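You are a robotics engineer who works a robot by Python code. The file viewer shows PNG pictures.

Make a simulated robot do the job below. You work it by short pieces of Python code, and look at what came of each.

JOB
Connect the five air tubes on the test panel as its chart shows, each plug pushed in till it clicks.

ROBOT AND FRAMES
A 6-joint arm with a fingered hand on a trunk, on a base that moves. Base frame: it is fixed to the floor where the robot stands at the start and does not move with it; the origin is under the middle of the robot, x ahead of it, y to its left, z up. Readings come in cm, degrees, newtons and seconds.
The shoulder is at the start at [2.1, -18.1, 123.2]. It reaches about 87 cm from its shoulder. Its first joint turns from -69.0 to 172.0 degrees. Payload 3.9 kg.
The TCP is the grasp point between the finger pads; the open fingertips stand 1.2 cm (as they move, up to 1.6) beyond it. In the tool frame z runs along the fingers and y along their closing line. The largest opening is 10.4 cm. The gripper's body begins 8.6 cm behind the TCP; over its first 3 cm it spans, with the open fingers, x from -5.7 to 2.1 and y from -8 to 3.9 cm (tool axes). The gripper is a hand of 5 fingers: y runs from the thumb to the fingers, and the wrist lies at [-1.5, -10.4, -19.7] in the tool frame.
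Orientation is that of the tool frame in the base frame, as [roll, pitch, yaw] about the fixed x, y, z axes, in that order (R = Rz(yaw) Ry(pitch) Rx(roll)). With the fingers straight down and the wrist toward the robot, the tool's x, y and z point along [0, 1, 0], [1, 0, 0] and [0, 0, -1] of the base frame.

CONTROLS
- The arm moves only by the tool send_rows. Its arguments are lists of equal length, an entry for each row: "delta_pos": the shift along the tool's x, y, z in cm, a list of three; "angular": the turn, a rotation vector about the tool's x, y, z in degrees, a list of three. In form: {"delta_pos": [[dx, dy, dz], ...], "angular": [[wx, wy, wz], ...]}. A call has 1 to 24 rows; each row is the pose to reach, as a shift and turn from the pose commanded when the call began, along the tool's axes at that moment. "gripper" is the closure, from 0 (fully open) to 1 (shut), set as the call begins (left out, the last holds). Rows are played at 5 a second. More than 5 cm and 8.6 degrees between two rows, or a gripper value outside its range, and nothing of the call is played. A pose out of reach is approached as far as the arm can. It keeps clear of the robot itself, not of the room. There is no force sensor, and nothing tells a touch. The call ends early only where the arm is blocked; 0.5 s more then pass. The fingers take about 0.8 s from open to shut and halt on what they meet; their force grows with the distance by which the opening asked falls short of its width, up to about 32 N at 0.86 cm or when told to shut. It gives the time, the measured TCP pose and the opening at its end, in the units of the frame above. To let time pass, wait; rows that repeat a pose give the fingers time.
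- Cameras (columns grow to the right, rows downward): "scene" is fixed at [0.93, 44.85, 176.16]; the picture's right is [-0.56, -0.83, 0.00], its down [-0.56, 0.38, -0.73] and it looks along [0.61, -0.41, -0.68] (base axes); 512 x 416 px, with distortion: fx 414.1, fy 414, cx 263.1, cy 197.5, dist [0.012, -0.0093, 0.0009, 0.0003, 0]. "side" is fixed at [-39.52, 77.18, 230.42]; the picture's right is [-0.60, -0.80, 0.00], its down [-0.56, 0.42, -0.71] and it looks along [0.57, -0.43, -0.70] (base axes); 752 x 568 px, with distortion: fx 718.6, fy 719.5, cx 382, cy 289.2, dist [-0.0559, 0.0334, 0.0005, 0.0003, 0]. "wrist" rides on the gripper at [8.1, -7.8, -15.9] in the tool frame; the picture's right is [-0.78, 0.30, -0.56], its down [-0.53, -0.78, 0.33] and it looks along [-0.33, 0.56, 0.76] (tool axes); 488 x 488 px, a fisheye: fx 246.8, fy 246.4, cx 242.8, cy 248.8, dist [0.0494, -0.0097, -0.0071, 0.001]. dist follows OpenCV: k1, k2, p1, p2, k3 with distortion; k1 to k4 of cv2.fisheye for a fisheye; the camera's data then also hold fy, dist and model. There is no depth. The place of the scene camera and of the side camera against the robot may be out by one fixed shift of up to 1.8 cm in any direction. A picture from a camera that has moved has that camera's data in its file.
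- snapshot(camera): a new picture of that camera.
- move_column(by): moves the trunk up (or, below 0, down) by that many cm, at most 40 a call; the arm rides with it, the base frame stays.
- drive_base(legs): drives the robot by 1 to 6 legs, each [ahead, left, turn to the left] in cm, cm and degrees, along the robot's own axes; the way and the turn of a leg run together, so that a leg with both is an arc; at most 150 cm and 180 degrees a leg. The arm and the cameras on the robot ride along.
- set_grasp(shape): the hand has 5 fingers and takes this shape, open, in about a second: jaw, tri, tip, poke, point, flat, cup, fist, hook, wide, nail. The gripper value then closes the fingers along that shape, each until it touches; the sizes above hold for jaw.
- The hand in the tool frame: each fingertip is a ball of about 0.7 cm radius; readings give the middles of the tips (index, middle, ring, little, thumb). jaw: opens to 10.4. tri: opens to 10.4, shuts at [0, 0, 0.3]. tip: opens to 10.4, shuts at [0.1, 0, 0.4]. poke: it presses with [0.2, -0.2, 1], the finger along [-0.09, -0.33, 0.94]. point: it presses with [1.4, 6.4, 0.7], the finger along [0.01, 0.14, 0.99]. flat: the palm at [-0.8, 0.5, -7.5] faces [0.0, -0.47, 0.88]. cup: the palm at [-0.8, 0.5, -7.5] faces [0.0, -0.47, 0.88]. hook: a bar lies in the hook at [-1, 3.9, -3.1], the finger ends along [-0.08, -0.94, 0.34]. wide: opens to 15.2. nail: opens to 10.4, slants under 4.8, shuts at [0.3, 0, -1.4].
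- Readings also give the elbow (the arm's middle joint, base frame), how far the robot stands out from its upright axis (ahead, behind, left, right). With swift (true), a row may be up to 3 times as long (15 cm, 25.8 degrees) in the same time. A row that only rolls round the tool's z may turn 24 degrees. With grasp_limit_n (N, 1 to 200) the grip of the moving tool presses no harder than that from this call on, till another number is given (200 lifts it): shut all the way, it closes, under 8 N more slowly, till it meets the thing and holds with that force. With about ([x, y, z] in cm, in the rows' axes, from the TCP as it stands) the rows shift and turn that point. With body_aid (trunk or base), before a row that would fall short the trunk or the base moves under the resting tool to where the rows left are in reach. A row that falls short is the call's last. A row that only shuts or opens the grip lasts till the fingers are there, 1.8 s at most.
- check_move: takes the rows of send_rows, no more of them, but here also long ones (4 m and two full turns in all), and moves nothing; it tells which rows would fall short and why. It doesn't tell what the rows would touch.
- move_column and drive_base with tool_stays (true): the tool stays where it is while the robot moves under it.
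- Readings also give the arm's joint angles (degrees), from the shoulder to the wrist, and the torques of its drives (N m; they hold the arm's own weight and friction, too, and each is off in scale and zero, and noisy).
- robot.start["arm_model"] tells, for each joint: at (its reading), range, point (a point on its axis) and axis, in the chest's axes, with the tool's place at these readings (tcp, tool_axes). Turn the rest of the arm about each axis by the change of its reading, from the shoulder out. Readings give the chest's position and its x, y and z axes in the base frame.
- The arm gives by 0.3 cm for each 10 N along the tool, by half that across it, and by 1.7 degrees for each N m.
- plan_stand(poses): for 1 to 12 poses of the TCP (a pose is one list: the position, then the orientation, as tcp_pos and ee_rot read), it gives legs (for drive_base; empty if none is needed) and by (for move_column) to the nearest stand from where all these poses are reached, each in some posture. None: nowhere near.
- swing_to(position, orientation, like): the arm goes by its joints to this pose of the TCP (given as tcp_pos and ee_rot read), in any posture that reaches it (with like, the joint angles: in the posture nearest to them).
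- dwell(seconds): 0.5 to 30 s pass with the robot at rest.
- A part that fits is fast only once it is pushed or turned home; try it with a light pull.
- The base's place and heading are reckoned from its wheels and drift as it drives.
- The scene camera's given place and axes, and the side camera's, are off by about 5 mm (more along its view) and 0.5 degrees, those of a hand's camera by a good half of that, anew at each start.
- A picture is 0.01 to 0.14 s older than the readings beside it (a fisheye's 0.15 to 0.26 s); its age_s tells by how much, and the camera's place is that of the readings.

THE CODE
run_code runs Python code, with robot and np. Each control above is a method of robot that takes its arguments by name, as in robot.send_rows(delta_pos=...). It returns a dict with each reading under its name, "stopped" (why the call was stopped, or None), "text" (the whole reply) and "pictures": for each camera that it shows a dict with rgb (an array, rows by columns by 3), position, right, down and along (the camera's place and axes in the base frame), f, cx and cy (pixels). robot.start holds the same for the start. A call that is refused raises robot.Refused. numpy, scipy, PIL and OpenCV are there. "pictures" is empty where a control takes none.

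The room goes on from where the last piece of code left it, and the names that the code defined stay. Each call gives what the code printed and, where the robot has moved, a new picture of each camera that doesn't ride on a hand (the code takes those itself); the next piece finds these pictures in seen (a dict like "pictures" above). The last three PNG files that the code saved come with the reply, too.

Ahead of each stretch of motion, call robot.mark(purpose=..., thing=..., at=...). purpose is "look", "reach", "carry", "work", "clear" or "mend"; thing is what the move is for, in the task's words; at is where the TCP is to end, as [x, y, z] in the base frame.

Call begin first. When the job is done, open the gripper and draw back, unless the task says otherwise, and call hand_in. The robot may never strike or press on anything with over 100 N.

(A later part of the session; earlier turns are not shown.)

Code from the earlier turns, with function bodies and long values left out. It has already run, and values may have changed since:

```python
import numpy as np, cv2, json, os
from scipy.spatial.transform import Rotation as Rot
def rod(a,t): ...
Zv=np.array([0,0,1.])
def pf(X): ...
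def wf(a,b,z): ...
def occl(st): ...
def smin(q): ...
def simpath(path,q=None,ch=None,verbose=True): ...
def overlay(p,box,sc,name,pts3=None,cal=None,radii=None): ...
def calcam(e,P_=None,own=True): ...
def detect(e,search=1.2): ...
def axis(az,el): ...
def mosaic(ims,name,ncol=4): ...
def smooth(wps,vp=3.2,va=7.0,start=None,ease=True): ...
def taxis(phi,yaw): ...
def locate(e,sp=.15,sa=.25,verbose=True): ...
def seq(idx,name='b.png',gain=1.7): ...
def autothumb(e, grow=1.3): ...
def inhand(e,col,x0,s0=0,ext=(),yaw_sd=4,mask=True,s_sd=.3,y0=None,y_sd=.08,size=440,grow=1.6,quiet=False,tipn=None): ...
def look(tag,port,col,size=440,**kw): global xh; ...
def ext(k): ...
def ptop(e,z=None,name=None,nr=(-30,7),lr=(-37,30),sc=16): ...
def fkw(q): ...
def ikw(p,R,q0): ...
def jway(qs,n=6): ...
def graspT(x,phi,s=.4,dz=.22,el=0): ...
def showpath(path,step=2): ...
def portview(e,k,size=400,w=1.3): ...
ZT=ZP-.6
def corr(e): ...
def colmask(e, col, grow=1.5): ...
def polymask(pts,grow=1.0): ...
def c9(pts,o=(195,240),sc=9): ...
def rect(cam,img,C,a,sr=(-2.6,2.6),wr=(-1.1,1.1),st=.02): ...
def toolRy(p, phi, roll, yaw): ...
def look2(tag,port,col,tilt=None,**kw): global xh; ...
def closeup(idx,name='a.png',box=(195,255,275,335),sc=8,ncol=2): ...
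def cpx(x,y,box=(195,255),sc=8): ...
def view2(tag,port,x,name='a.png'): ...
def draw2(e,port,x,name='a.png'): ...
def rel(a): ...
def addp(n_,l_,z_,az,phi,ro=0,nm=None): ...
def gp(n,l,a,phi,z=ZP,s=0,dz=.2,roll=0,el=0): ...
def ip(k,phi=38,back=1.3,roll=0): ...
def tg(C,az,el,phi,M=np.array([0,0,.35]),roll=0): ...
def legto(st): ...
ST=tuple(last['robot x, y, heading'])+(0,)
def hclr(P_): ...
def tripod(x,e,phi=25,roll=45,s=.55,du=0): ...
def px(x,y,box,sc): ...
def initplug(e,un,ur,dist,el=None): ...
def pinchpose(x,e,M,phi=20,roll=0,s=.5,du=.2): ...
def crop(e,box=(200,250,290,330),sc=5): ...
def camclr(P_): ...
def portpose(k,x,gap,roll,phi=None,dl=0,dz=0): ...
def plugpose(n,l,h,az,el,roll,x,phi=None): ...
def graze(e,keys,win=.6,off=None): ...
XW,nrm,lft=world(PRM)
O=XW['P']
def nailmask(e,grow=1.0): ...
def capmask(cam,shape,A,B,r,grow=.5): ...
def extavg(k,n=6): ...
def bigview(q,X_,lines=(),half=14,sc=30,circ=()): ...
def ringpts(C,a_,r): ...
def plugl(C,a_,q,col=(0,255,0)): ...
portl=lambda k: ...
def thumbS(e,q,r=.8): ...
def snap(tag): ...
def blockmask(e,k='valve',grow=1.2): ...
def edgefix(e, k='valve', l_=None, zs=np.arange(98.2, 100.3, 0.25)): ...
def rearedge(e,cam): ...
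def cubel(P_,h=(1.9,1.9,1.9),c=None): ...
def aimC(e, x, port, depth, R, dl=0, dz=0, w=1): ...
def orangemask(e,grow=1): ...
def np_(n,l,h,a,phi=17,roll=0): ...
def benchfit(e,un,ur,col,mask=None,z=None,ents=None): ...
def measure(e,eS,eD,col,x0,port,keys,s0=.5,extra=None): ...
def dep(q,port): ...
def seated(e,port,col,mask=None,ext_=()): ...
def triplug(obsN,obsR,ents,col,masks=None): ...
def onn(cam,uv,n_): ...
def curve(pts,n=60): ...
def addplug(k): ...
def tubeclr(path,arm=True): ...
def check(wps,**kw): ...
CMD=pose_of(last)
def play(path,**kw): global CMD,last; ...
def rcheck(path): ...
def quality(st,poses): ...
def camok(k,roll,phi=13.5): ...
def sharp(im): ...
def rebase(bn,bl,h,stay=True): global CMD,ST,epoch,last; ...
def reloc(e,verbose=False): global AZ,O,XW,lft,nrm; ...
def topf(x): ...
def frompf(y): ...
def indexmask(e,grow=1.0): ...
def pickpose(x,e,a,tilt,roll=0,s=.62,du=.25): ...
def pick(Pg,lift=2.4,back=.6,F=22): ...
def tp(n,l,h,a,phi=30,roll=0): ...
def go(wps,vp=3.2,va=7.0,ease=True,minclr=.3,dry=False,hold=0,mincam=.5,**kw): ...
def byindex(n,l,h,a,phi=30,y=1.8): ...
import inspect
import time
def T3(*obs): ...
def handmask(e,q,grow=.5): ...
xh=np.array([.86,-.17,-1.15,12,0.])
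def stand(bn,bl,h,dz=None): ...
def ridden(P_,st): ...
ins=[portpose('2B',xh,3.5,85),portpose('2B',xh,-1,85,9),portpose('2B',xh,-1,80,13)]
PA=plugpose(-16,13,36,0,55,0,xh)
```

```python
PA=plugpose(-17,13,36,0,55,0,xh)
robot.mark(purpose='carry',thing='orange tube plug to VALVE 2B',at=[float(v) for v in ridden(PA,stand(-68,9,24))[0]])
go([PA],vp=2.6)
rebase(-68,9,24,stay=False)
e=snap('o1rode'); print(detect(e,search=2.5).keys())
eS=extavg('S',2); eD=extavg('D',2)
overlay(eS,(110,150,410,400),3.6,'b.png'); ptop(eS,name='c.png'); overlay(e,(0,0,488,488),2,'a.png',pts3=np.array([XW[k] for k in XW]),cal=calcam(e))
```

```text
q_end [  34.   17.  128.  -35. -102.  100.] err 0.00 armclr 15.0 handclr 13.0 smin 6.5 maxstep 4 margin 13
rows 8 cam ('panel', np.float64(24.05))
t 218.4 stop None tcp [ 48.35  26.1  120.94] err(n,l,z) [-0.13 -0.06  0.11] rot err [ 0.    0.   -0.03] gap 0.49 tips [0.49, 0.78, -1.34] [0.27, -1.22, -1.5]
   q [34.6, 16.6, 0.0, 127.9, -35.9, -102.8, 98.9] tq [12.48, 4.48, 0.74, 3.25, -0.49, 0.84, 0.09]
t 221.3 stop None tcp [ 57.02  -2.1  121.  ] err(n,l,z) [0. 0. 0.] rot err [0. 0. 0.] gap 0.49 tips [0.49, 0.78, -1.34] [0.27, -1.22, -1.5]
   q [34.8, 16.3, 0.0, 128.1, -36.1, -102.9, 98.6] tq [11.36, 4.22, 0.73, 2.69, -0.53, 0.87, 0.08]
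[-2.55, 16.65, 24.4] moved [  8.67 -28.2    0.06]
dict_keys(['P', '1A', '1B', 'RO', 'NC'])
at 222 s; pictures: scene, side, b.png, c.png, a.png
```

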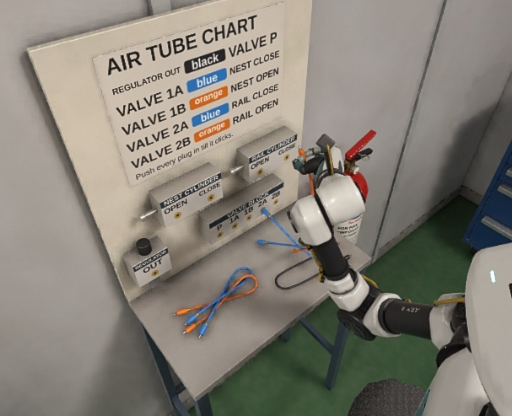

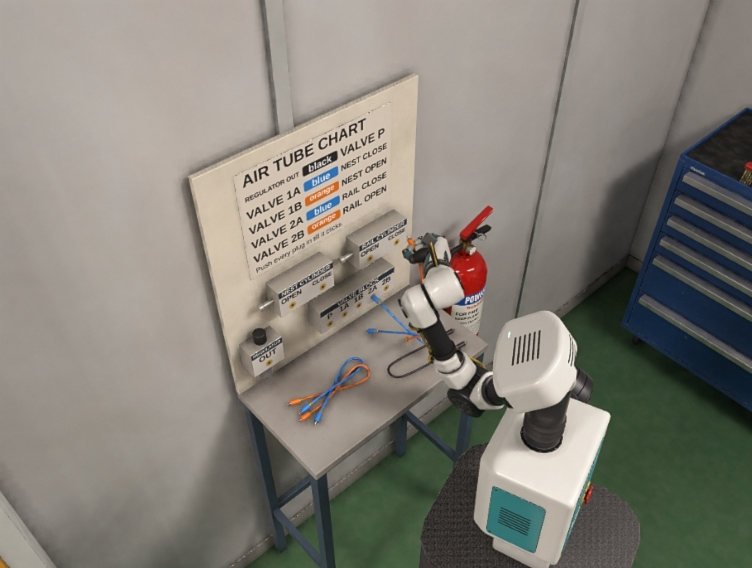

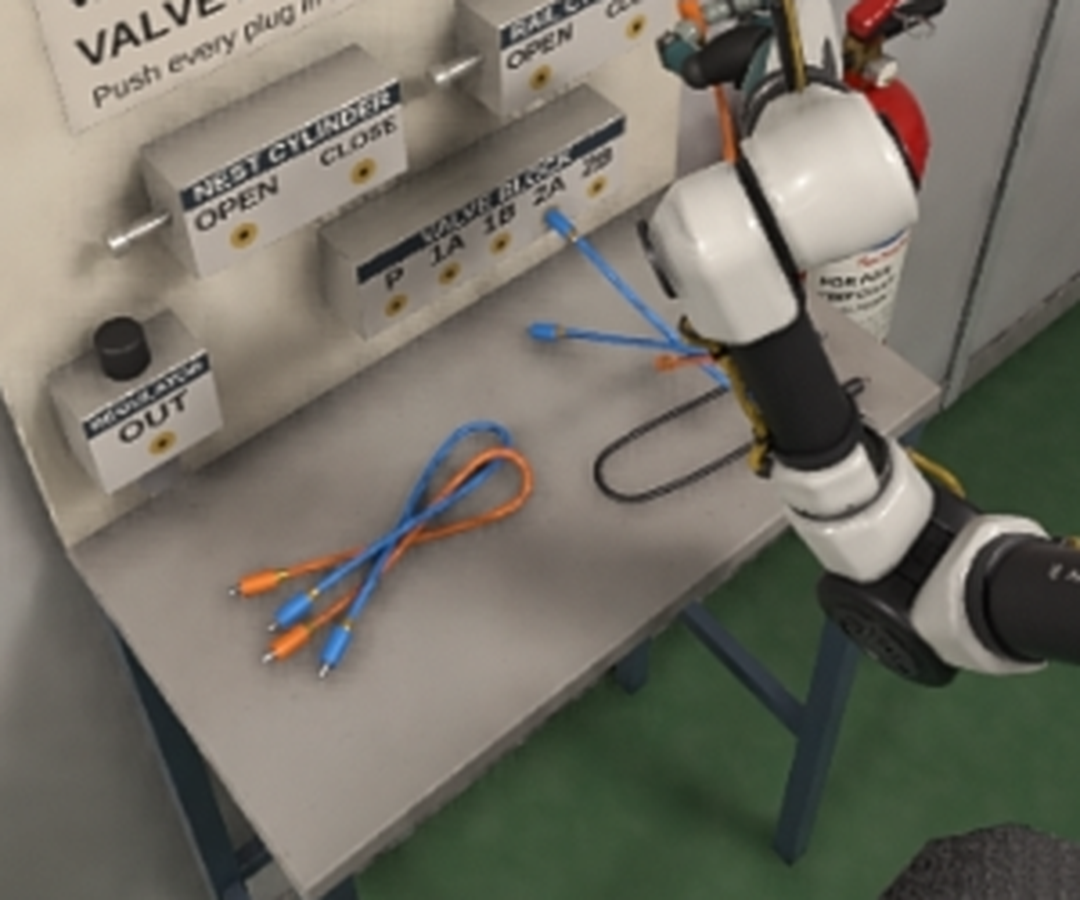

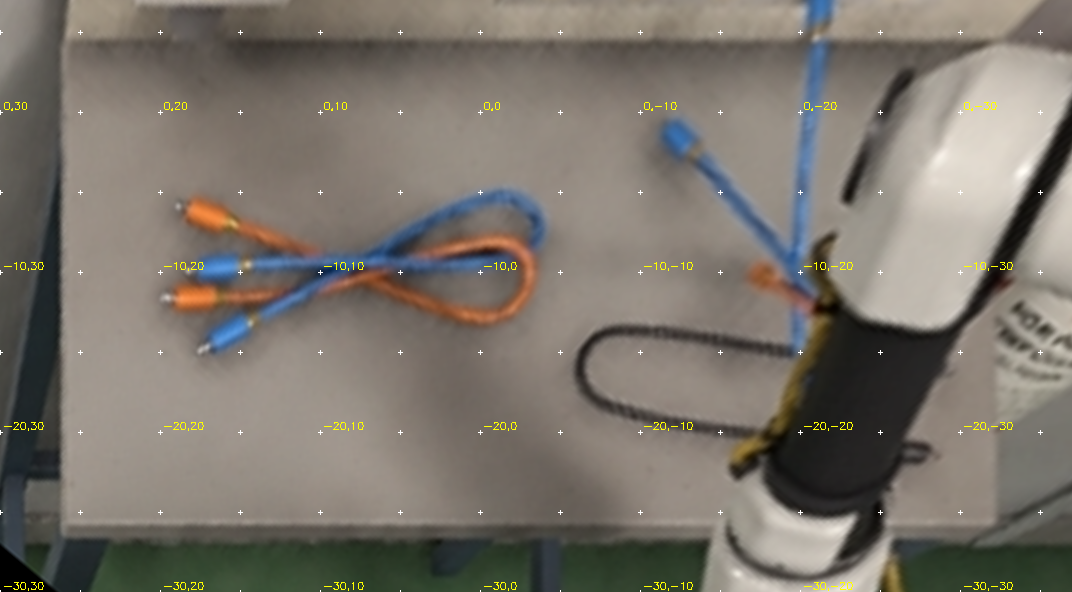

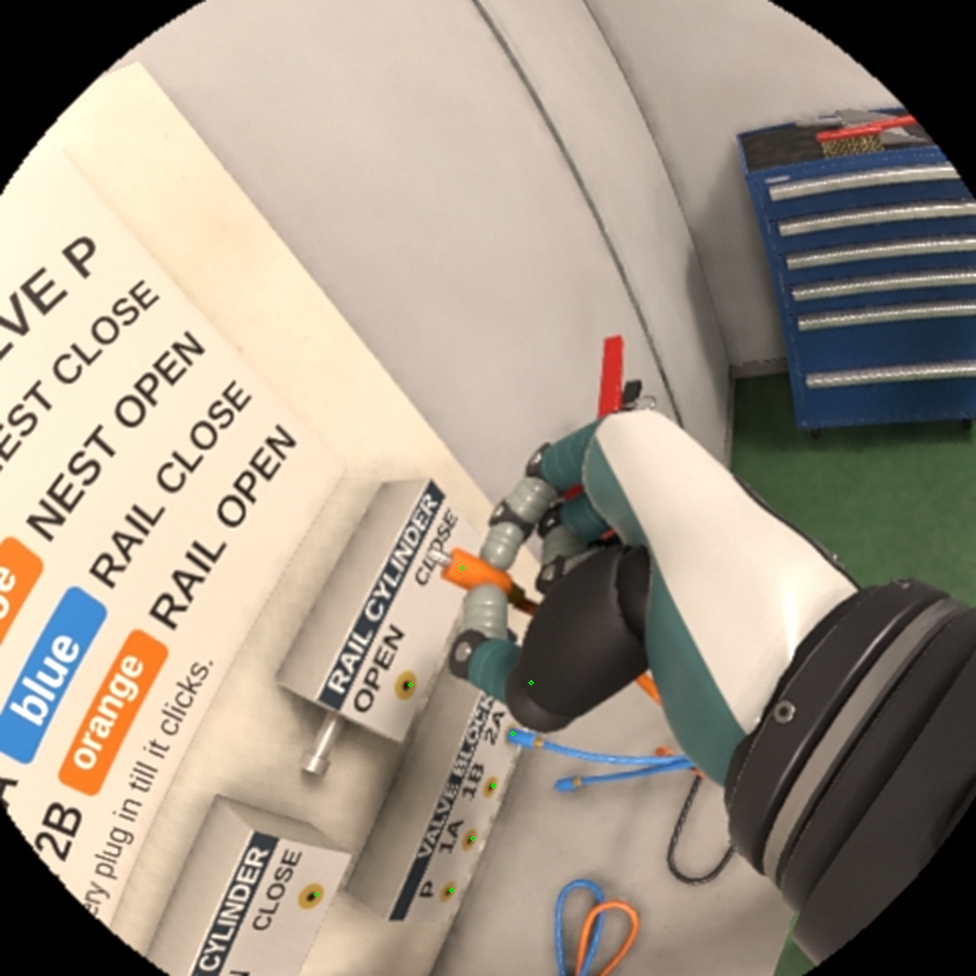

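```python
reloc(e)
e=snap('o1rode2'); detect(e); locate(e)
eS=extavg('S',2); eD=extavg('D',2)
overlay(eS,(240,195,360,305),9,'b.png'); overlay(eD,(350,285,470,395),9,'c.png'); overlay(e,(240,310,390,460),7,'a.png')
```

```text
epoch shift [ 0.01 -0.1   0.09] O [66.01 15.21 97.42] AZ 5.95
locate ['P', '1A', '1B', 'RO', 'NC'] res px 0.11 corr [ 0.02 -0.07 -0.23 -0.06  0.06 -0.04] hand-cmd(n,l,z) [-0.01 -0.09 -0.24] [-0.06  0.06 -0.04]
locate ['P', '1A', '1B', 'RO', 'NC'] res px 0.06 corr [-0.03  0.08 -0.16 -0.02  0.04  0.01] hand-cmd(n,l,z) [-0.03  0.08 -0.17] [-0.02  0.04  0.01]
at 222 s; pictures: b.png, c.png, a.png
```

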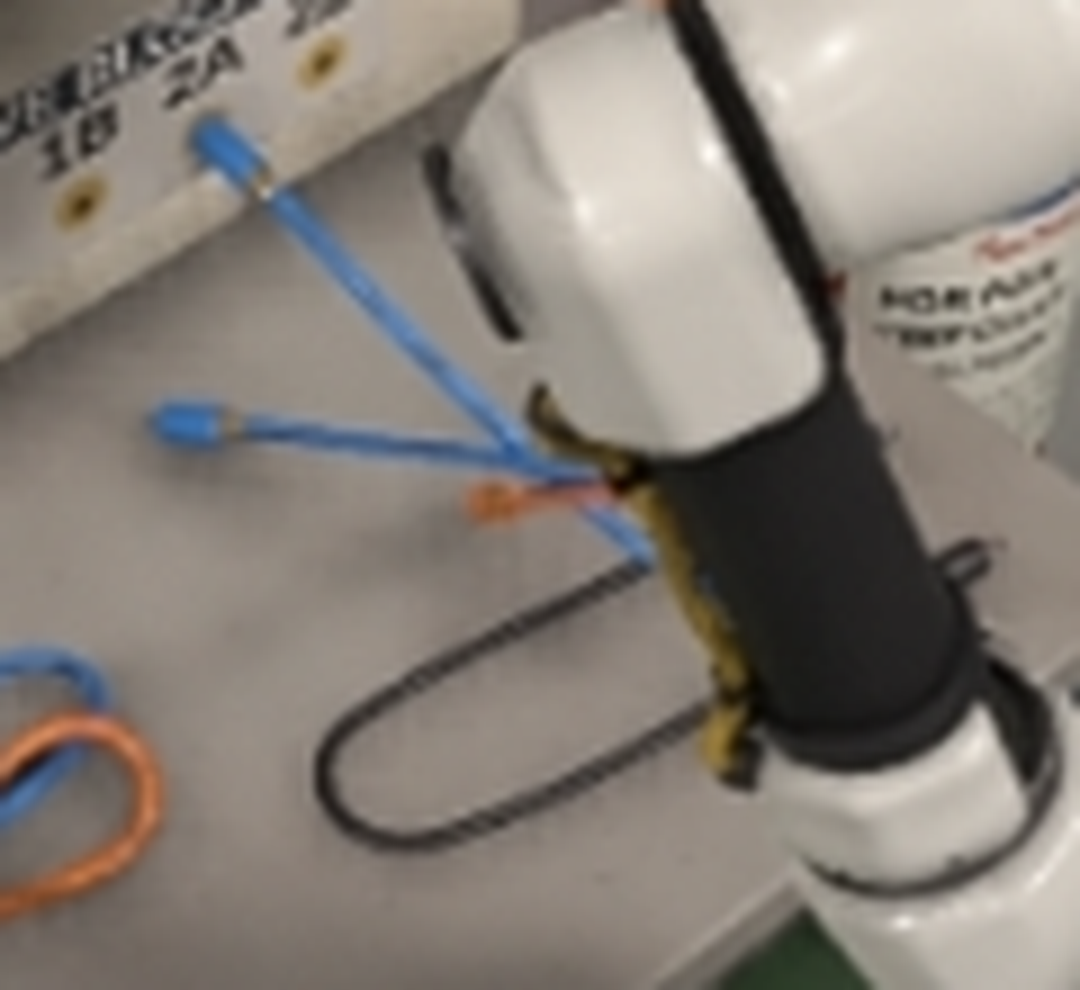

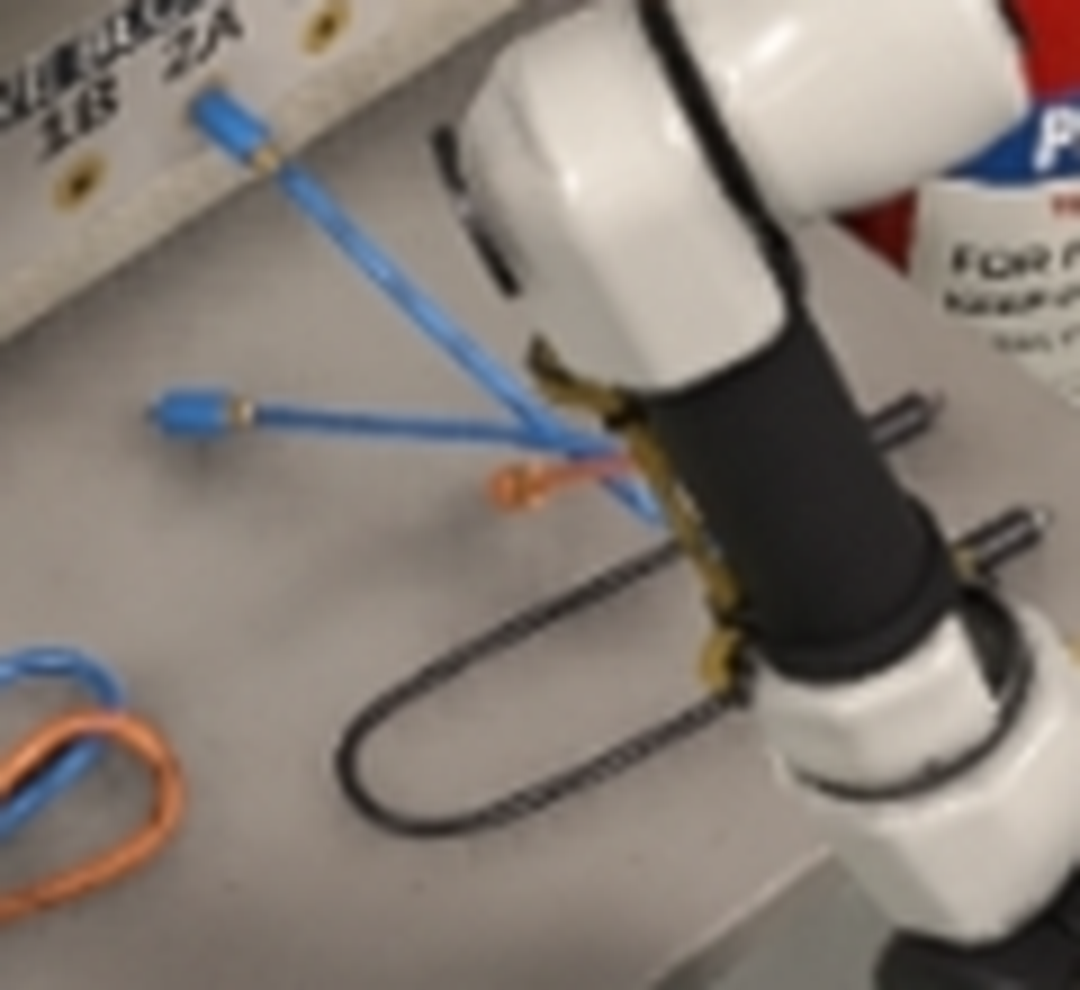

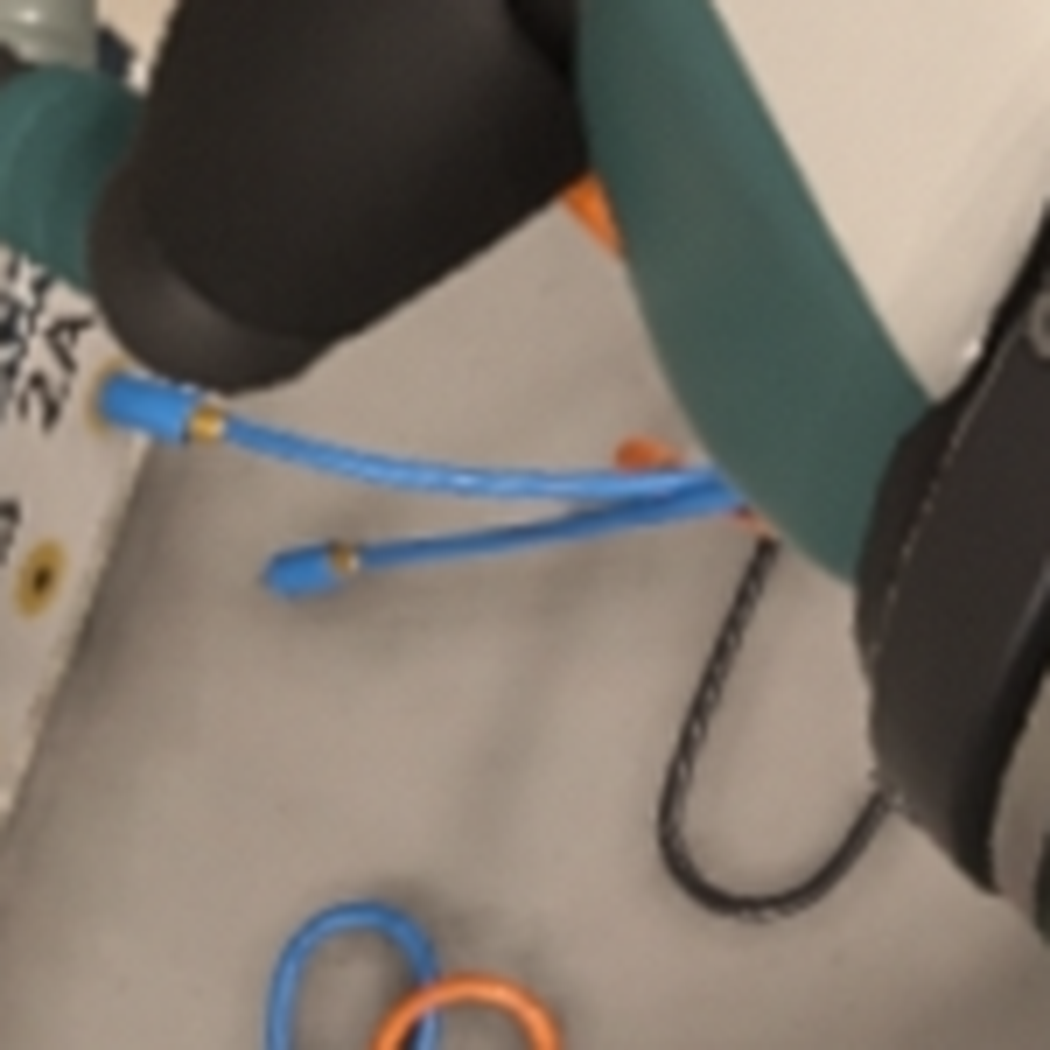

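```python
print(T3((eS,px(492,502,(240,195),9)),(eD,px(513,485,(350,285),9)),(e,px(640,455,(240,310),7))))
print(pf(CMD[0]+CMD[1]@xh[:3]))
for (n_,l_,h_) in [(-17,8,40),(-17,4,40),(-18,4,32)]:
  for az in (-30,0,30,60):
    row=[]
    for el in (45,65):
      for ro in (-30,0,30,60):
        P_=plugpose(n_,l_,h_,az,el,ro,xh); path=smooth([P_]); rows,q=simpath(path,verbose=False); row.append(f'{el}/{ro}:{rows[:,11].min():.0f},{rows[:,9].min():.0f}' if rows[:,6].max()<.3 else f'{el}/{ro}:x')
    print((n_,l_,h_),az,row)
```

```text
(array([-10.1, -17.7,   0.8]), [array([-0.1, -0.1]), array([0.3, 0.2]), array([-0.2,  0.1])])
[-11.28 -16.36 122.24]
(-17, 8, 40) -30 ['45/-30:x', '45/0:x', '45/30:x', '45/60:x', '65/-30:x', '65/0:x', '65/30:x', '65/60:x']
(-17, 8, 40) 0 ['45/-30:x', '45/0:x', '45/30:x', '45/60:x', '65/-30:x', '65/0:x', '65/30:x', '65/60:2,5']
(-17, 8, 40) 30 ['45/-30:x', '45/0:x', '45/30:x', '45/60:x', '65/-30:x', '65/0:x', '65/30:3,5', '65/60:x']
(-17, 8, 40) 60 ['45/-30:x', '45/0:x', '45/30:x', '45/60:x', '65/-30:x', '65/0:1,5', '65/30:x', '65/60:x']
(-17, 4, 40) -30 ['45/-30:x', '45/0:x', '45/30:x', '45/60:x', '65/-30:x', '65/0:x', '65/30:x', '65/60:x']
(-17, 4, 40) 0 ['45/-30:x', '45/0:x', '45/30:x', '45/60:x', '65/-30:x', '65/0:x', '65/30:x', '65/60:x']
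(-17, 4, 40) 30 ['45/-30:x', '45/0:x', '45/30:x', '45/60:x', '65/-30:x', '65/0:x', '65/30:x', '65/60:x']
(-17, 4, 40) 60 ['45/-30:x', '45/0:x', '45/30:x', '45/60:x', '65/-30:x', '65/0:x', '65/30:x', '65/60:x']
(-18, 4, 32) -30 ['45/-30:x', '45/0:x', '45/30:x', '45/60:x', '65/-30:x', '65/0:x', '65/30:x', '65/60:x']
(-18, 4, 32) 0 ['45/-30:x', '45/0:x', '45/30:x', '45/60:x', '65/-30:x', '65/0:x', '65/30:x', '65/60:x']
(-18, 4, 32) 30 ['45/-30:x', '45/0:x', '45/30:x', '45/60:x', '65/-30:x', '65/0:x', '65/30:x', '65/60:x']
(-18, 4, 32) 60 ['45/-30:x', '45/0:-1,4', '45/30:x', '45/60:x', '65/-30:x', '65/0:x', '65/30:x', '65/60:x']
at 222 s; pictures: none, as the robot has not moved
```

```python
def scan(pts,azs,els,ros):
  for (n_,l_,h_) in pts:
    for az in azs:
      row=[]
      for el in els:
        for ro in ros:
          P_=plugpose(n_,l_,h_,az,el,ro,xh); path=smooth([P_]); rows,q=simpath(path,verbose=False); row.append(f'{el}/{ro}:{rows[:,11].min():.0f},{rows[:,9].min():.0f}' if rows[:,6].max()<.3 else f'{el}/{ro}:x')
      print((n_,l_,h_),az,row)
scan([(-4,9,40),(-5,6,30),(-9,-4,24)],(0,20,40,60),(35,55,70),(-20,0,20,45))
```

```text
(-4, 9, 40) 0 ['35/-20:1,7', '35/0:1,7', '35/20:4,7', '35/45:x', '55/-20:-0,7', '55/0:x', '55/20:-1,7', '55/45:10,7', '70/-20:0,7', '70/0:x', '70/20:x', '70/45:8,7']
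(-4, 9, 40) 20 ['35/-20:-1,7', '35/0:2,7', '35/20:3,7', '35/45:x', '55/-20:x', '55/0:-1,7', '55/20:7,7', '55/45:9,6', '70/-20:x', '70/0:x', '70/20:6,7', '70/45:13,6']
(-4, 9, 40) 40 ['35/-20:-0,7', '35/0:8,7', '35/20:-1,7', '35/45:x', '55/-20:x', '55/0:7,7', '55/20:12,7', '55/45:7,5', '70/-20:-1,7', '70/0:6,7', '70/20:13,7', '70/45:12,5']
(-4, 9, 40) 60 ['35/-20:7,7', '35/0:8,7', '35/20:-1,6', '35/45:x', '55/-20:8,7', '55/0:13,7', '55/20:11,5', '55/45:7,4', '70/-20:7,7', '70/0:13,7', '70/20:12,5', '70/45:10,4']
(-5, 6, 30) 0 ['35/-20:2,7', '35/0:1,7', '35/20:5,7', '35/45:4,7', '55/-20:1,7', '55/0:-1,7', '55/20:1,7', '55/45:13,7', '70/-20:2,7', '70/0:-0,7', '70/20:1,7', '70/45:13,7']
(-5, 6, 30) 20 ['35/-20:-0,7', '35/0:3,7', '35/20:9,7', '35/45:1,6', '55/-20:-1,7', '55/0:1,7', '55/20:11,7', '55/45:12,6', '70/-20:1,7', '70/0:2,7', '70/20:11,7', '70/45:13,6']
(-5, 6, 30) 40 ['35/-20:2,7', '35/0:11,7', '35/20:6,7', '35/45:2,5', '55/-20:2,7', '55/0:11,7', '55/20:13,6', '55/45:11,4', '70/-20:4,6', '70/0:12,7', '70/20:13,6', '70/45:10,4']
(-5, 6, 30) 60 ['35/-20:11,7', '35/0:13,7', '35/20:8,5', '35/45:4,4', '55/-20:13,7', '55/0:13,6', '55/20:12,5', '55/45:9,3', '70/-20:13,7', '70/0:13,6', '70/20:10,5', '70/45:8,3']
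(-9, -4, 24) 0 ['35/-20:9,7', '35/0:11,7', '35/20:8,7', '35/45:3,5', '55/-20:9,7', '55/0:9,7', '55/20:13,7', '55/45:11,5', '70/-20:10,7', '70/0:11,7', '70/20:14,7', '70/45:11,5']
(-9, -4, 24) 20 ['35/-20:9,7', '35/0:12,7', '35/20:6,6', '35/45:5,3', '55/-20:10,7', '55/0:13,7', '55/20:12,6', '55/45:7,2', '70/-20:13,7', '70/0:14,7', '70/20:12,6', '70/45:7,2']
(-9, -4, 24) 40 ['35/-20:13,7', '35/0:12,6', '35/20:9,4', '35/45:6,0', '55/-20:14,7', '55/0:12,6', '55/20:8,3', '55/45:x', '70/-20:14,6', '70/0:12,6', '70/20:8,3', '70/45:x']
(-9, -4, 24) 60 ['35/-20:13,6', '35/0:10,4', '35/20:8,2', '35/45:x', '55/-20:12,6', '55/0:8,3', '55/20:x', '55/45:x', '70/-20:12,6', '70/0:8,3', '70/20:x', '70/45:x']
at 222 s; pictures: none, as the robot has not moved
```

```python
wps=[plugpose(-10,-8,44,8,62,14,xh),plugpose(-5,11,44,24,62,28,xh)]
path=check(wps,vp=2.0); rcheck(path)
robot.mark(purpose='mend',thing='loose end of the orange tube',at=[float(v) for v in wps[-1][0]])
go(wps,vp=2.0)
```

```text
q_end [ 55. -13. 112. -16. -93.  89.] err 0.00 armclr 11.3 handclr 6.5 smin 6.5 maxstep 3 margin 10
rows 19 cam ('panel', np.float64(20.4))
cam ('panel', np.float64(20.4)) tubes {'b1up': (10.3, 3, 25), 'b1lo': (10.3, 3, 25)}
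check: every row is in reach | fingertips at the last pose, as now bent (base frame): [[60.4, 24.6, 129.5], [56.9, 21.4, 129.4], [55.9, 20.9, 128.1], [55.2, 20.4, 127.0], [58.7, 25.6, 129.8]]
q_end [ 55. -13. 112. -16. -93.  89.] err 0.00 armclr 11.3 handclr 6.5 smin 6.5 maxstep 3 margin 10
rows 19 cam ('panel', np.float64(20.4))
t 225.7 stop None tcp [ 60.38  26.28 128.94] err(n,l,z) [ 0.01 -0.16 -0.05] rot err [ 0.17  0.11 -0.  ] gap 0.52 tips [0.41, 0.79, -1.38] [0.42, -1.2, -1.44]
   q [55.1, -13.1, 0.0, 113.1, -16.3, -93.1, 88.8] tq [15.96, -1.7, 0.76, 3.08, -0.26, 1.13, 0.07]
at 226 s; pictures: scene, side
```

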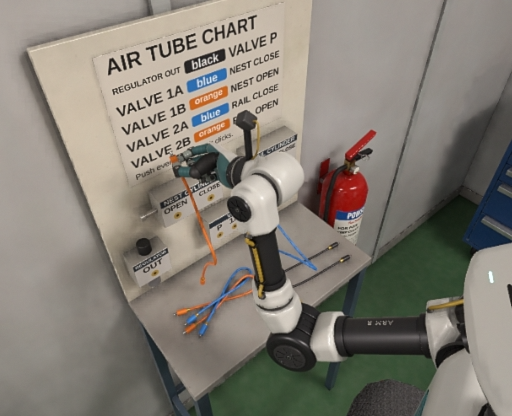

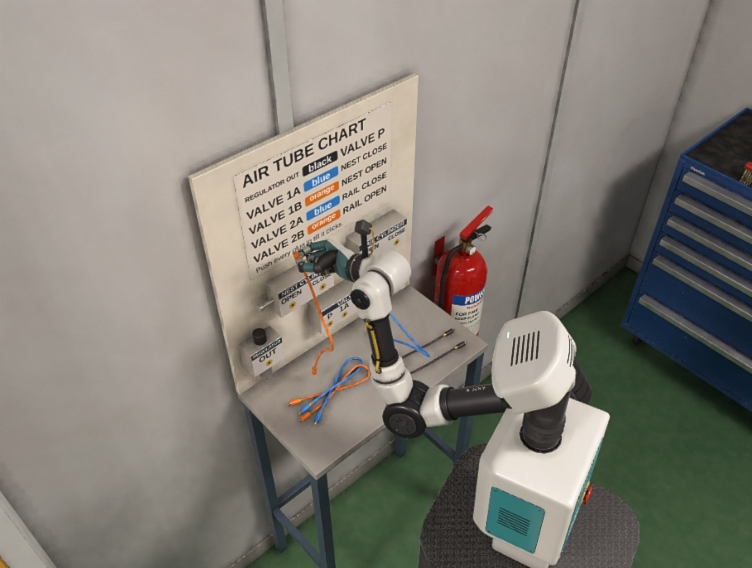

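```python
time.sleep(2)
e=snap('o1hang'); detect(e); locate(e); eS=extavg('S',2); eD=extavg('D',2)
overlay(eS,(150,145,270,305),6.5,'b.png'); overlay(eD,(265,240,385,400),6.5,'c.png'); overlay(e,(0,0,488,488),2,'a.png')
```

```text
locate ['1A', '1B', 'RC', 'RO', 'OUT'] res px 0.15 corr [-0.19  0.3  -0.15 -0.15  0.02  0.02] hand-cmd(n,l,z) [-0.16  0.13 -0.23] [0.01 0.13 0.01]
at 226 s; pictures: b.png, c.png, a.png
```

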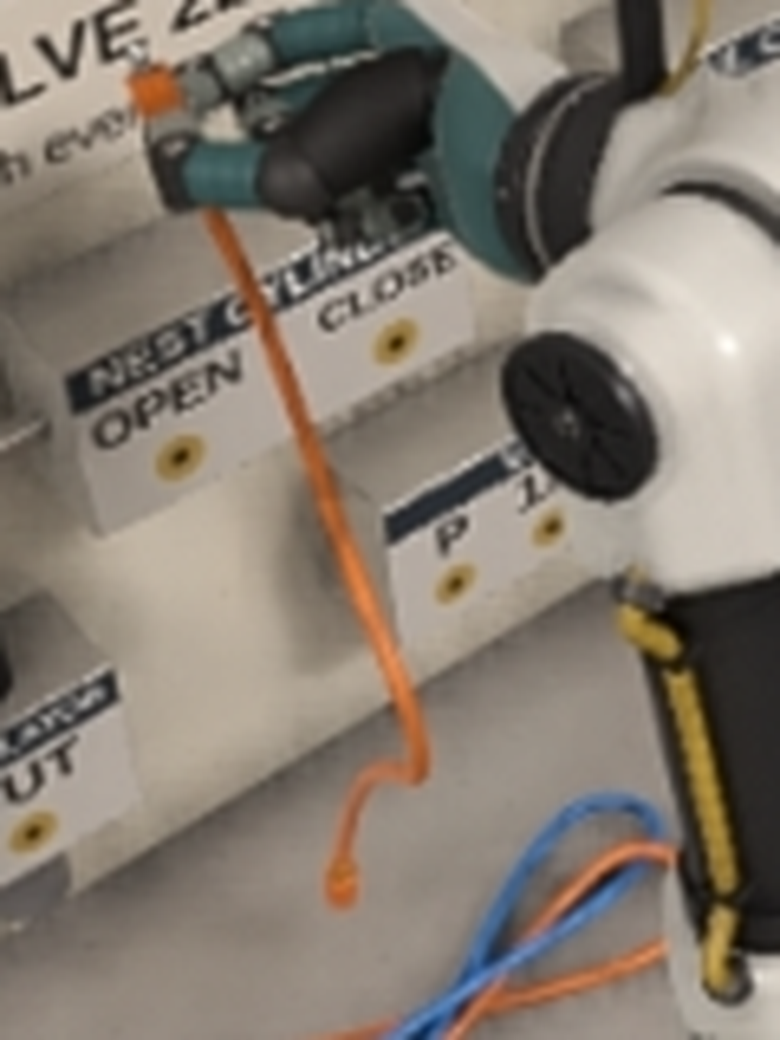

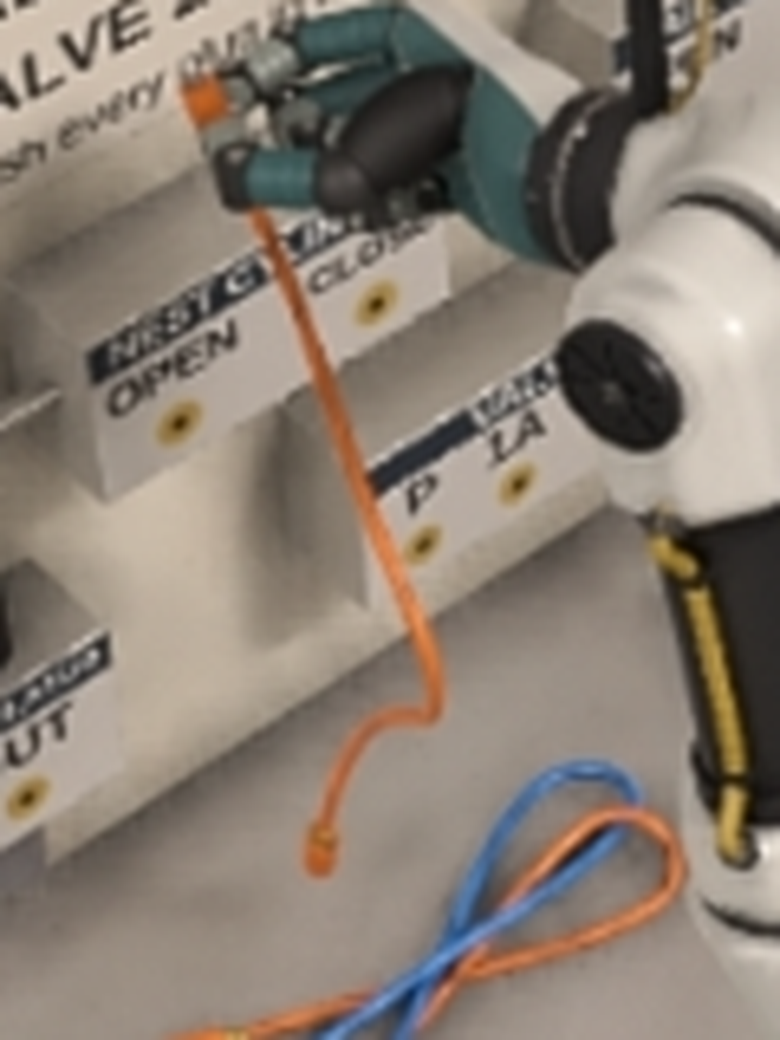

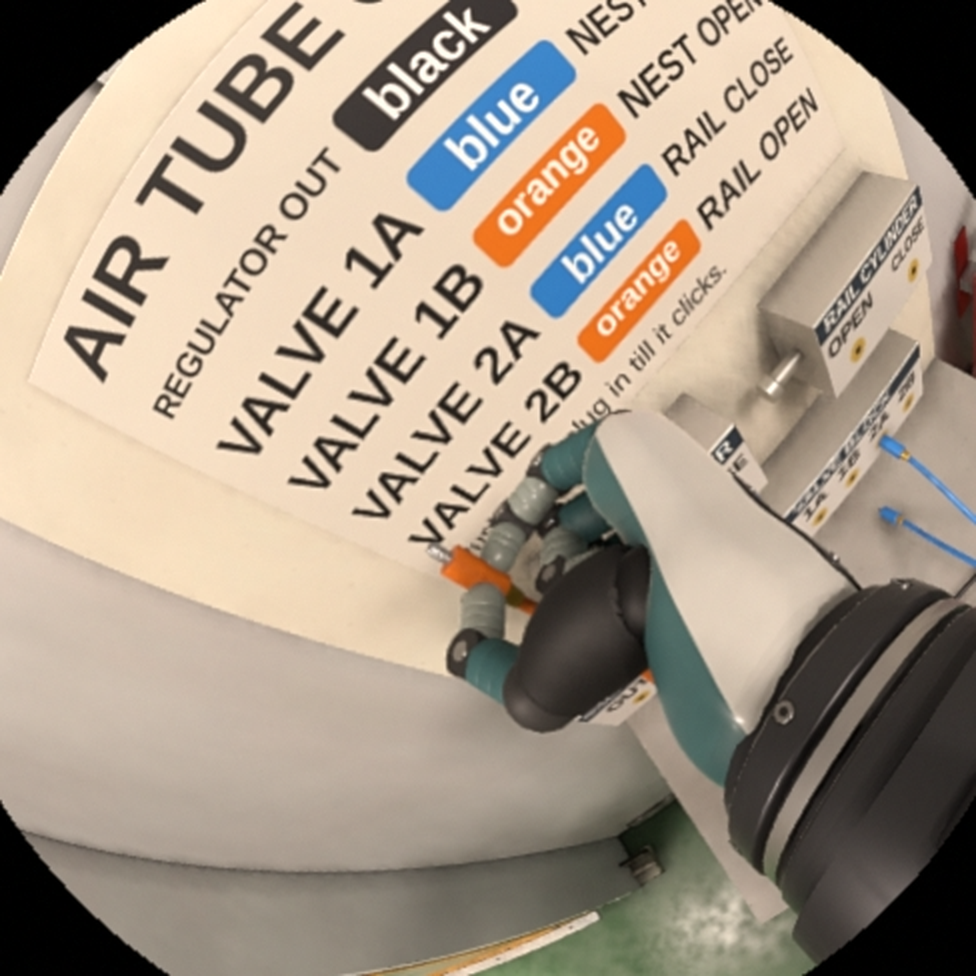

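```python
print(T3((eS,px(342,890,(150,145),6.5)),(eD,px(320,858,(265,240),6.5))),T3((eS,px(422,772,(150,145),6.5)),(eD,px(433,712,(265,240),6.5))))
x=xh.copy(); eS['mask']=thumbS(e,eS); eD['mask']=thumbS(e,eD)
for i in range(2): x,ims=inhand(e,'o',x,s0=.55,mask=nailmask(e),ext=[eS,eD],yaw_sd=15,s_sd=1)
mosaic(ims,'a.png')
wps=[plugpose(-4.5,10.5,34,22,56,30,xh),plugpose(-9,-2,26,10,38,35,xh),plugpose(-11,-14,20,0,14,58,xh),plugpose(-9.5,-19,14,0,3,80,xh),portpose('2B',xh,3.5,85)]
path=check(wps,vp=2.2); showpath(path,3); rcheck(path)
```

```text
(array([-4.6,  9.2,  4.2]), [array([-0., -0.]), array([0., 0.])]) (array([-13.8,  10.2,  21.6]), [array([-0.1, -0.1]), array([0.1, 0.1])])
o1hang C [ 0.96 -0.24 -1.19] phi 6.7 yaw 4.1 s 0.56 off [-0.01 -0.08  0.16] tip [ 3.04 -0.09 -0.94] rms 1.66
o1hang C [ 0.95 -0.24 -1.18] phi 6.8 yaw 4.2 s 0.56 off [-0.01 -0.07  0.17] tip [ 3.03 -0.09 -0.93] rms 1.67
q_end [ 22.  60.  76. 101. -85. 110.] err 3.84 armclr 3.6 handclr 2.4 smin 0.3 maxstep 42 margin 4
rows 26 cam ('panel', np.float64(4.92))
cam ('panel', np.float64(4.92)) tubes {'b1up': (5.1, 20, 12), 'b1lo': (8.4, 25, 12)}
q_end [ 22.  60.  76. 101. -85. 110.] err 3.84 armclr 3.6 handclr 2.4 smin 0.3 maxstep 42 margin 4
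0 [ -4.24  11.52 128.43] [ 54. -13. 113. -16. -93.  89.] arm 15.6 hand 6.5 self 12.1 tool z [ 0.52  0.83 -0.23]
3 [ -4.02  11.22 122.56] [ 47. -12. 114. -15. -90.  89.] arm 13.9 hand 5.2 self 12.2 tool z [ 0.5   0.82 -0.27]
6 [ -4.75   8.78 117.47] [ 41.  -9. 117. -13. -93.  92.] arm 12.8 hand 2.6 self 12.4 tool z [ 0.5   0.8  -0.34]
9 [ -6.73   3.63 114.14] [  38.    0.  123.   -7. -103.   98.] arm 11.8 hand 4.8 self 12.9 tool z [ 0.49  0.76 -0.42]
12 [ -8.63  -1.58 110.87] [  32.   14.  127.    6. -111.  109.] arm 11.7 hand 8.1 self 13.8 tool z [ 0.47  0.73 -0.5 ]
15 [ -9.94  -7.25 108.04] [ 19.  53. 130.  49. -94. 142.] arm 18.7 hand 8.7 self 15.7 tool z [ 0.36  0.79 -0.5 ]
18 [-11.01 -12.83 105.13] [  8.  74. 122.  77. -72. 145.] arm 15.1 hand 8.4 self 15.8 tool z [ 0.24  0.86 -0.44]
21 [-10.16 -16.9  100.84] [-12.  97.  98. 130. -48. 108.] arm 11.1 hand 7.6 self 13.7 tool z [ 0.14  0.96 -0.23]
24 [ -6.5  -18.05  97.45] [ 20.  61.  78. 103. -83. 111.] arm 4.1 hand 4.9 self 13.9 tool z [ 0.11  0.99 -0.09]
check: would fall short: row 17, 18, 19, 20, 21, 22, 23 (row 17: the arm can't take that pose from this posture; short by 1.8 cm and 4.0 degrees; another posture of the arm reaches the last pose; with body_aid the robot looks for a place from which the rows are in reach) | fingertips at the last pose, as now
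at 226 s; pictures: scene, side, a.png
```

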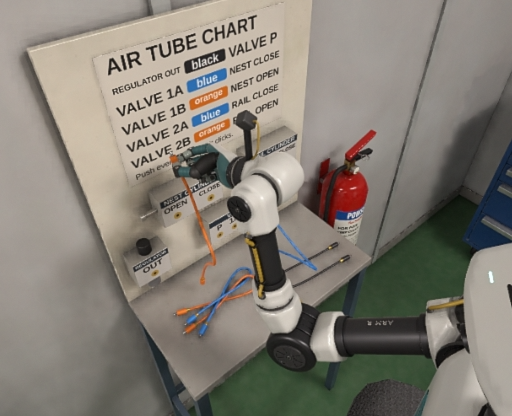

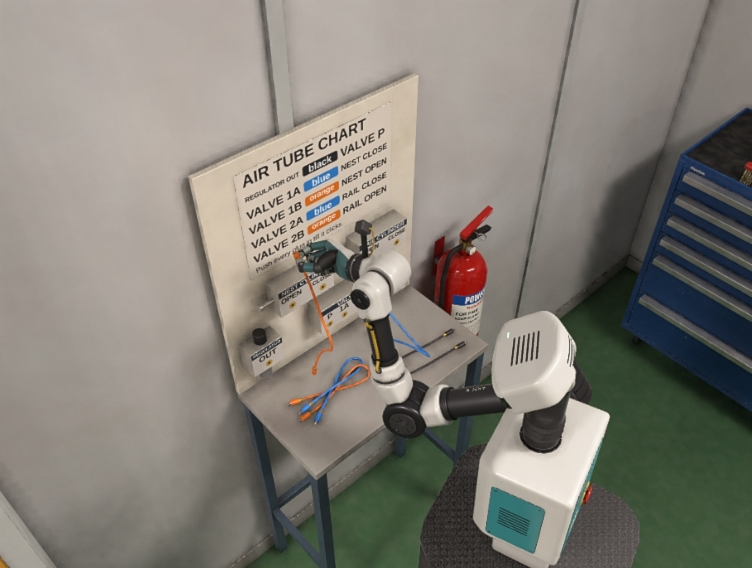

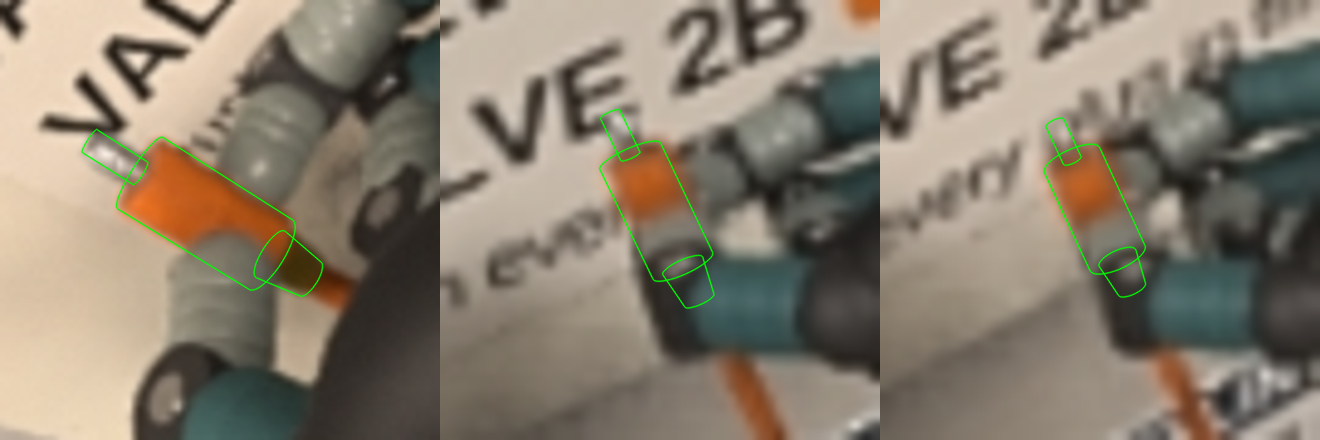

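```python
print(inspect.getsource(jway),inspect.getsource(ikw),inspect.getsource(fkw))
xh=np.array([.92,-.2,-1.15,8.5,2.])
def desc(P_,x=None):
    x=xh if x is None else x; a=pf(O+P_[1]@taxis(*x[3:5]))-pf(O); c=pf(P_[0]+P_[1]@x[:3])-[0,0,ZT]; az=np.degrees(np.arctan2(a[1],a[0])); el=np.degrees(np.arcsin(a[2]))
    R0=toolRy(axis(rel(az),el),x[3],0,x[4]); ro=Rot.from_matrix(P_[1]@R0.T).as_rotvec(degrees=True)@axis(rel(az),el); return np.r_[c,az,el,ro].round(1)
P1=plugpose(-4.5,10.5,34,22,56,30,xh); P3=portpose('2B',xh,3.5,87)
rows,q1=simpath(smooth([P1]),verbose=False); sc,q3=quality(ST,[P3]); print(q1,q3,sc)
for t in np.linspace(0,1,9):
    q=q1*(1-t)+q3[0]*t; P_=fkw(q); print(round(t,2),desc(P_),smin(q[None]).round(1))
```

```text
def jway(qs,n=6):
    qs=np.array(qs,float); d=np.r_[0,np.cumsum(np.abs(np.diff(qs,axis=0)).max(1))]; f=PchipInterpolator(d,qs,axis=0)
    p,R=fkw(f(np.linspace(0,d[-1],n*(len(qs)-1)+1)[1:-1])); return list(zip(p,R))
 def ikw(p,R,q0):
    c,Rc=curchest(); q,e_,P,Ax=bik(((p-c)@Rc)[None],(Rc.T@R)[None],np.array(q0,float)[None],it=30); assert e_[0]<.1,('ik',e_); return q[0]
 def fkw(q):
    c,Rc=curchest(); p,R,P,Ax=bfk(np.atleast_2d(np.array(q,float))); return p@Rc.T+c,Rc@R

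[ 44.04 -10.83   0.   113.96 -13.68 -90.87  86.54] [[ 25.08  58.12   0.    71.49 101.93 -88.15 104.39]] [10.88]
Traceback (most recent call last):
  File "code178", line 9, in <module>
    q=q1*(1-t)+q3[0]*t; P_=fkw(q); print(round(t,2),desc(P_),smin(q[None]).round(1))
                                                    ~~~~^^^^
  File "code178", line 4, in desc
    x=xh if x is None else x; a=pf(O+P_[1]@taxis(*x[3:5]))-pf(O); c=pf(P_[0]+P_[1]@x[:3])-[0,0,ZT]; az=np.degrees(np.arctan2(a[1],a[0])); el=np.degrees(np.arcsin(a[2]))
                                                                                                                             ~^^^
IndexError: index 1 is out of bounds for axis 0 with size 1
at 226 s; pictures: none, as the robot has not moved
```

```python
fk1=lambda q:tuple(v[0] for v in fkw(q))
for t in np.linspace(0,1,9):
    q=q1*(1-t)+q3[0]*t; P_=fk1(q); print(round(t,2),desc(P_),smin(q[None]).round(1))
for P_ in [plugpose(-7,-3,26,0,45,25,xh),plugpose(-7,-12,21,0,28,42,xh),plugpose(-7,-18,16,0,12,65,xh),plugpose(-7,-19,13,0,4,80,xh)]:
    sc,q=quality(ST,[P_]); print(desc(P_),q.round(0),sc.round(1))
```

```text
0.0 [-4.3 10.3 34.  21.8 56.  30.1] [8.4]
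0.12 [-1.9 10.1 28.3 25.1 49.5 34.2] [8.9]
0.25 [-0.6  8.5 22.4 25.3 42.4 40.7] [9.3]
0.38 [-0.2  5.5 17.1 23.6 34.8 48.4] [9.8]
0.5 [-0.7  1.5 12.7 20.4 27.1 56.5] [9.9]
0.62 [-1.8 -3.4  9.8 16.3 19.5 64.6] [8.3]
0.75 [-3.1 -8.6  8.6 11.4 12.2 72.4] [6.9]
0.88 [ -4.4 -14.    9.1   5.8   5.7  79.8] [5.8]
1.0 [ -5.5 -19.5  11.5  -0.1   0.1  86.9] [4.8]
[-6.8 -3.2 26.  -0.1 45.  25.1] [[  34.   -1.    0.  119.  -28. -100.   98.]] [15.3]
[ -6.8 -12.2  21.   -0.   28.   42. ] [[ 20.  50.   0. 122.  41. -96. 133.]] [15.1]
[ -6.8 -18.2  16.   -0.   12.   65. ] [[  7.  77.   0. 101.  93. -67. 120.]] [10.7]
[ -6.9 -19.2  13.   -0.    4.   80. ] [[ 16.  66.   0.  85. 104. -79. 108.]] [17.8]
at 226 s; pictures: none, as the robot has not moved
```

```python
wps=[plugpose(-4.5,10.5,35,22,56,30,xh),plugpose(-4.5,1,26,16,42,36,xh),plugpose(-4.5,-11,20.5,8,24,52,xh),plugpose(-5,-19,18,2,10,70,xh),portpose('2B',xh,3.0,87)]
path=check(wps,vp=2.2,va=5.5); showpath(path,2); rcheck(path)
```

```text
q_end [ 27.  57.  69. 100. -90. 104.] err 0.00 armclr 2.7 handclr 1.7 smin 4.4 maxstep 9 margin 10
rows 26 cam ('rail', np.float64(3.44))
cam ('rail', np.float64(3.44)) tubes {'b1up': (5.1, 18, 12), 'b1lo': (8.4, 25, 12)}
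q_end [ 27.  57.  69. 100. -90. 104.] err 0.00 armclr 2.7 handclr 1.7 smin 4.4 maxstep 9 margin 10
0 [ -4.24  11.51 128.42] [ 54. -13. 113. -16. -93.  89.] arm 15.6 hand 6.5 self 12.1 tool z [ 0.51  0.83 -0.23]
2 [ -4.1   11.27 124.67] [ 50. -12. 114. -15. -93.  88.] arm 14.4 hand 6.3 self 12.0 tool z [ 0.49  0.82 -0.29]
4 [ -3.97  10.76 120.44] [ 46. -10. 114. -13. -93.  87.] arm 13.5 hand 3.6 self 12.0 tool z [ 0.47  0.81 -0.35]
6 [ -4.03   8.18 117.18] [ 43.  -5. 116.  -8. -96.  90.] arm 12.3 hand 1.7 self 12.2 tool z [ 0.44  0.8  -0.4 ]
8 [ -4.14   5.04 114.18] [ 40.   3. 117.  -0. -99.  94.] arm 11.6 hand 1.8 self 12.6 tool z [ 0.41  0.79 -0.44]
10 [ -4.25   1.83 111.27] [  37.   12.  118.    9. -101.  100.] arm 11.2 hand 2.1 self 13.1 tool z [ 0.38  0.79 -0.49]
12 [ -4.4   -1.96 109.23] [  33.   25.  118.   25. -101.  110.] arm 12.0 hand 3.3 self 13.8 tool z [ 0.32  0.8  -0.5 ]
14 [ -4.56  -5.92 107.45] [ 29.  39. 115.  43. -96. 118.] arm 13.4 hand 2.7 self 14.4 tool z [ 0.25  0.83 -0.5 ]
16 [ -4.73  -9.87 105.72] [ 26.  51. 111.  59. -89. 120.] arm 11.4 hand 2.9 self 14.6 tool z [ 0.19  0.85 -0.49]
18 [ -5.06 -13.65 104.57] [ 22.  61. 103.  76. -82. 119.] arm 9.5 hand 3.1 self 14.5 tool z [ 0.13  0.9  -0.42]
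20 [ -5.41 -17.17 103.42] [ 23.  65.  92.  90. -83. 113.] arm 9.6 hand 3.8 self 14.1 tool z [ 0.08  0.94 -0.32]
22 [ -5.58 -18.07 100.57] [ 24.  62.  82.  96. -85. 109.] arm 8.9 hand 4.3 self 13.8 tool z [ 0.05  0.98 -0.19]
24 [ -5.67 -18.09  97.59] [ 27.  57.  71. 100. -89. 104.] arm 3.5 hand 4.1 self 13.4 tool z [ 0.04  1.   -0.07]
check: every row is in reach | fingertips at the last pose, as now bent (base frame): [[62.5, -4.9, 96.3], [60.9, -9.2, 97.6], [59.3, -9.8, 97.7], [58.1, -10.3, 97.7], [62.4, -5.0, 98.3]]
at 226 s; pictures: scene, side
```

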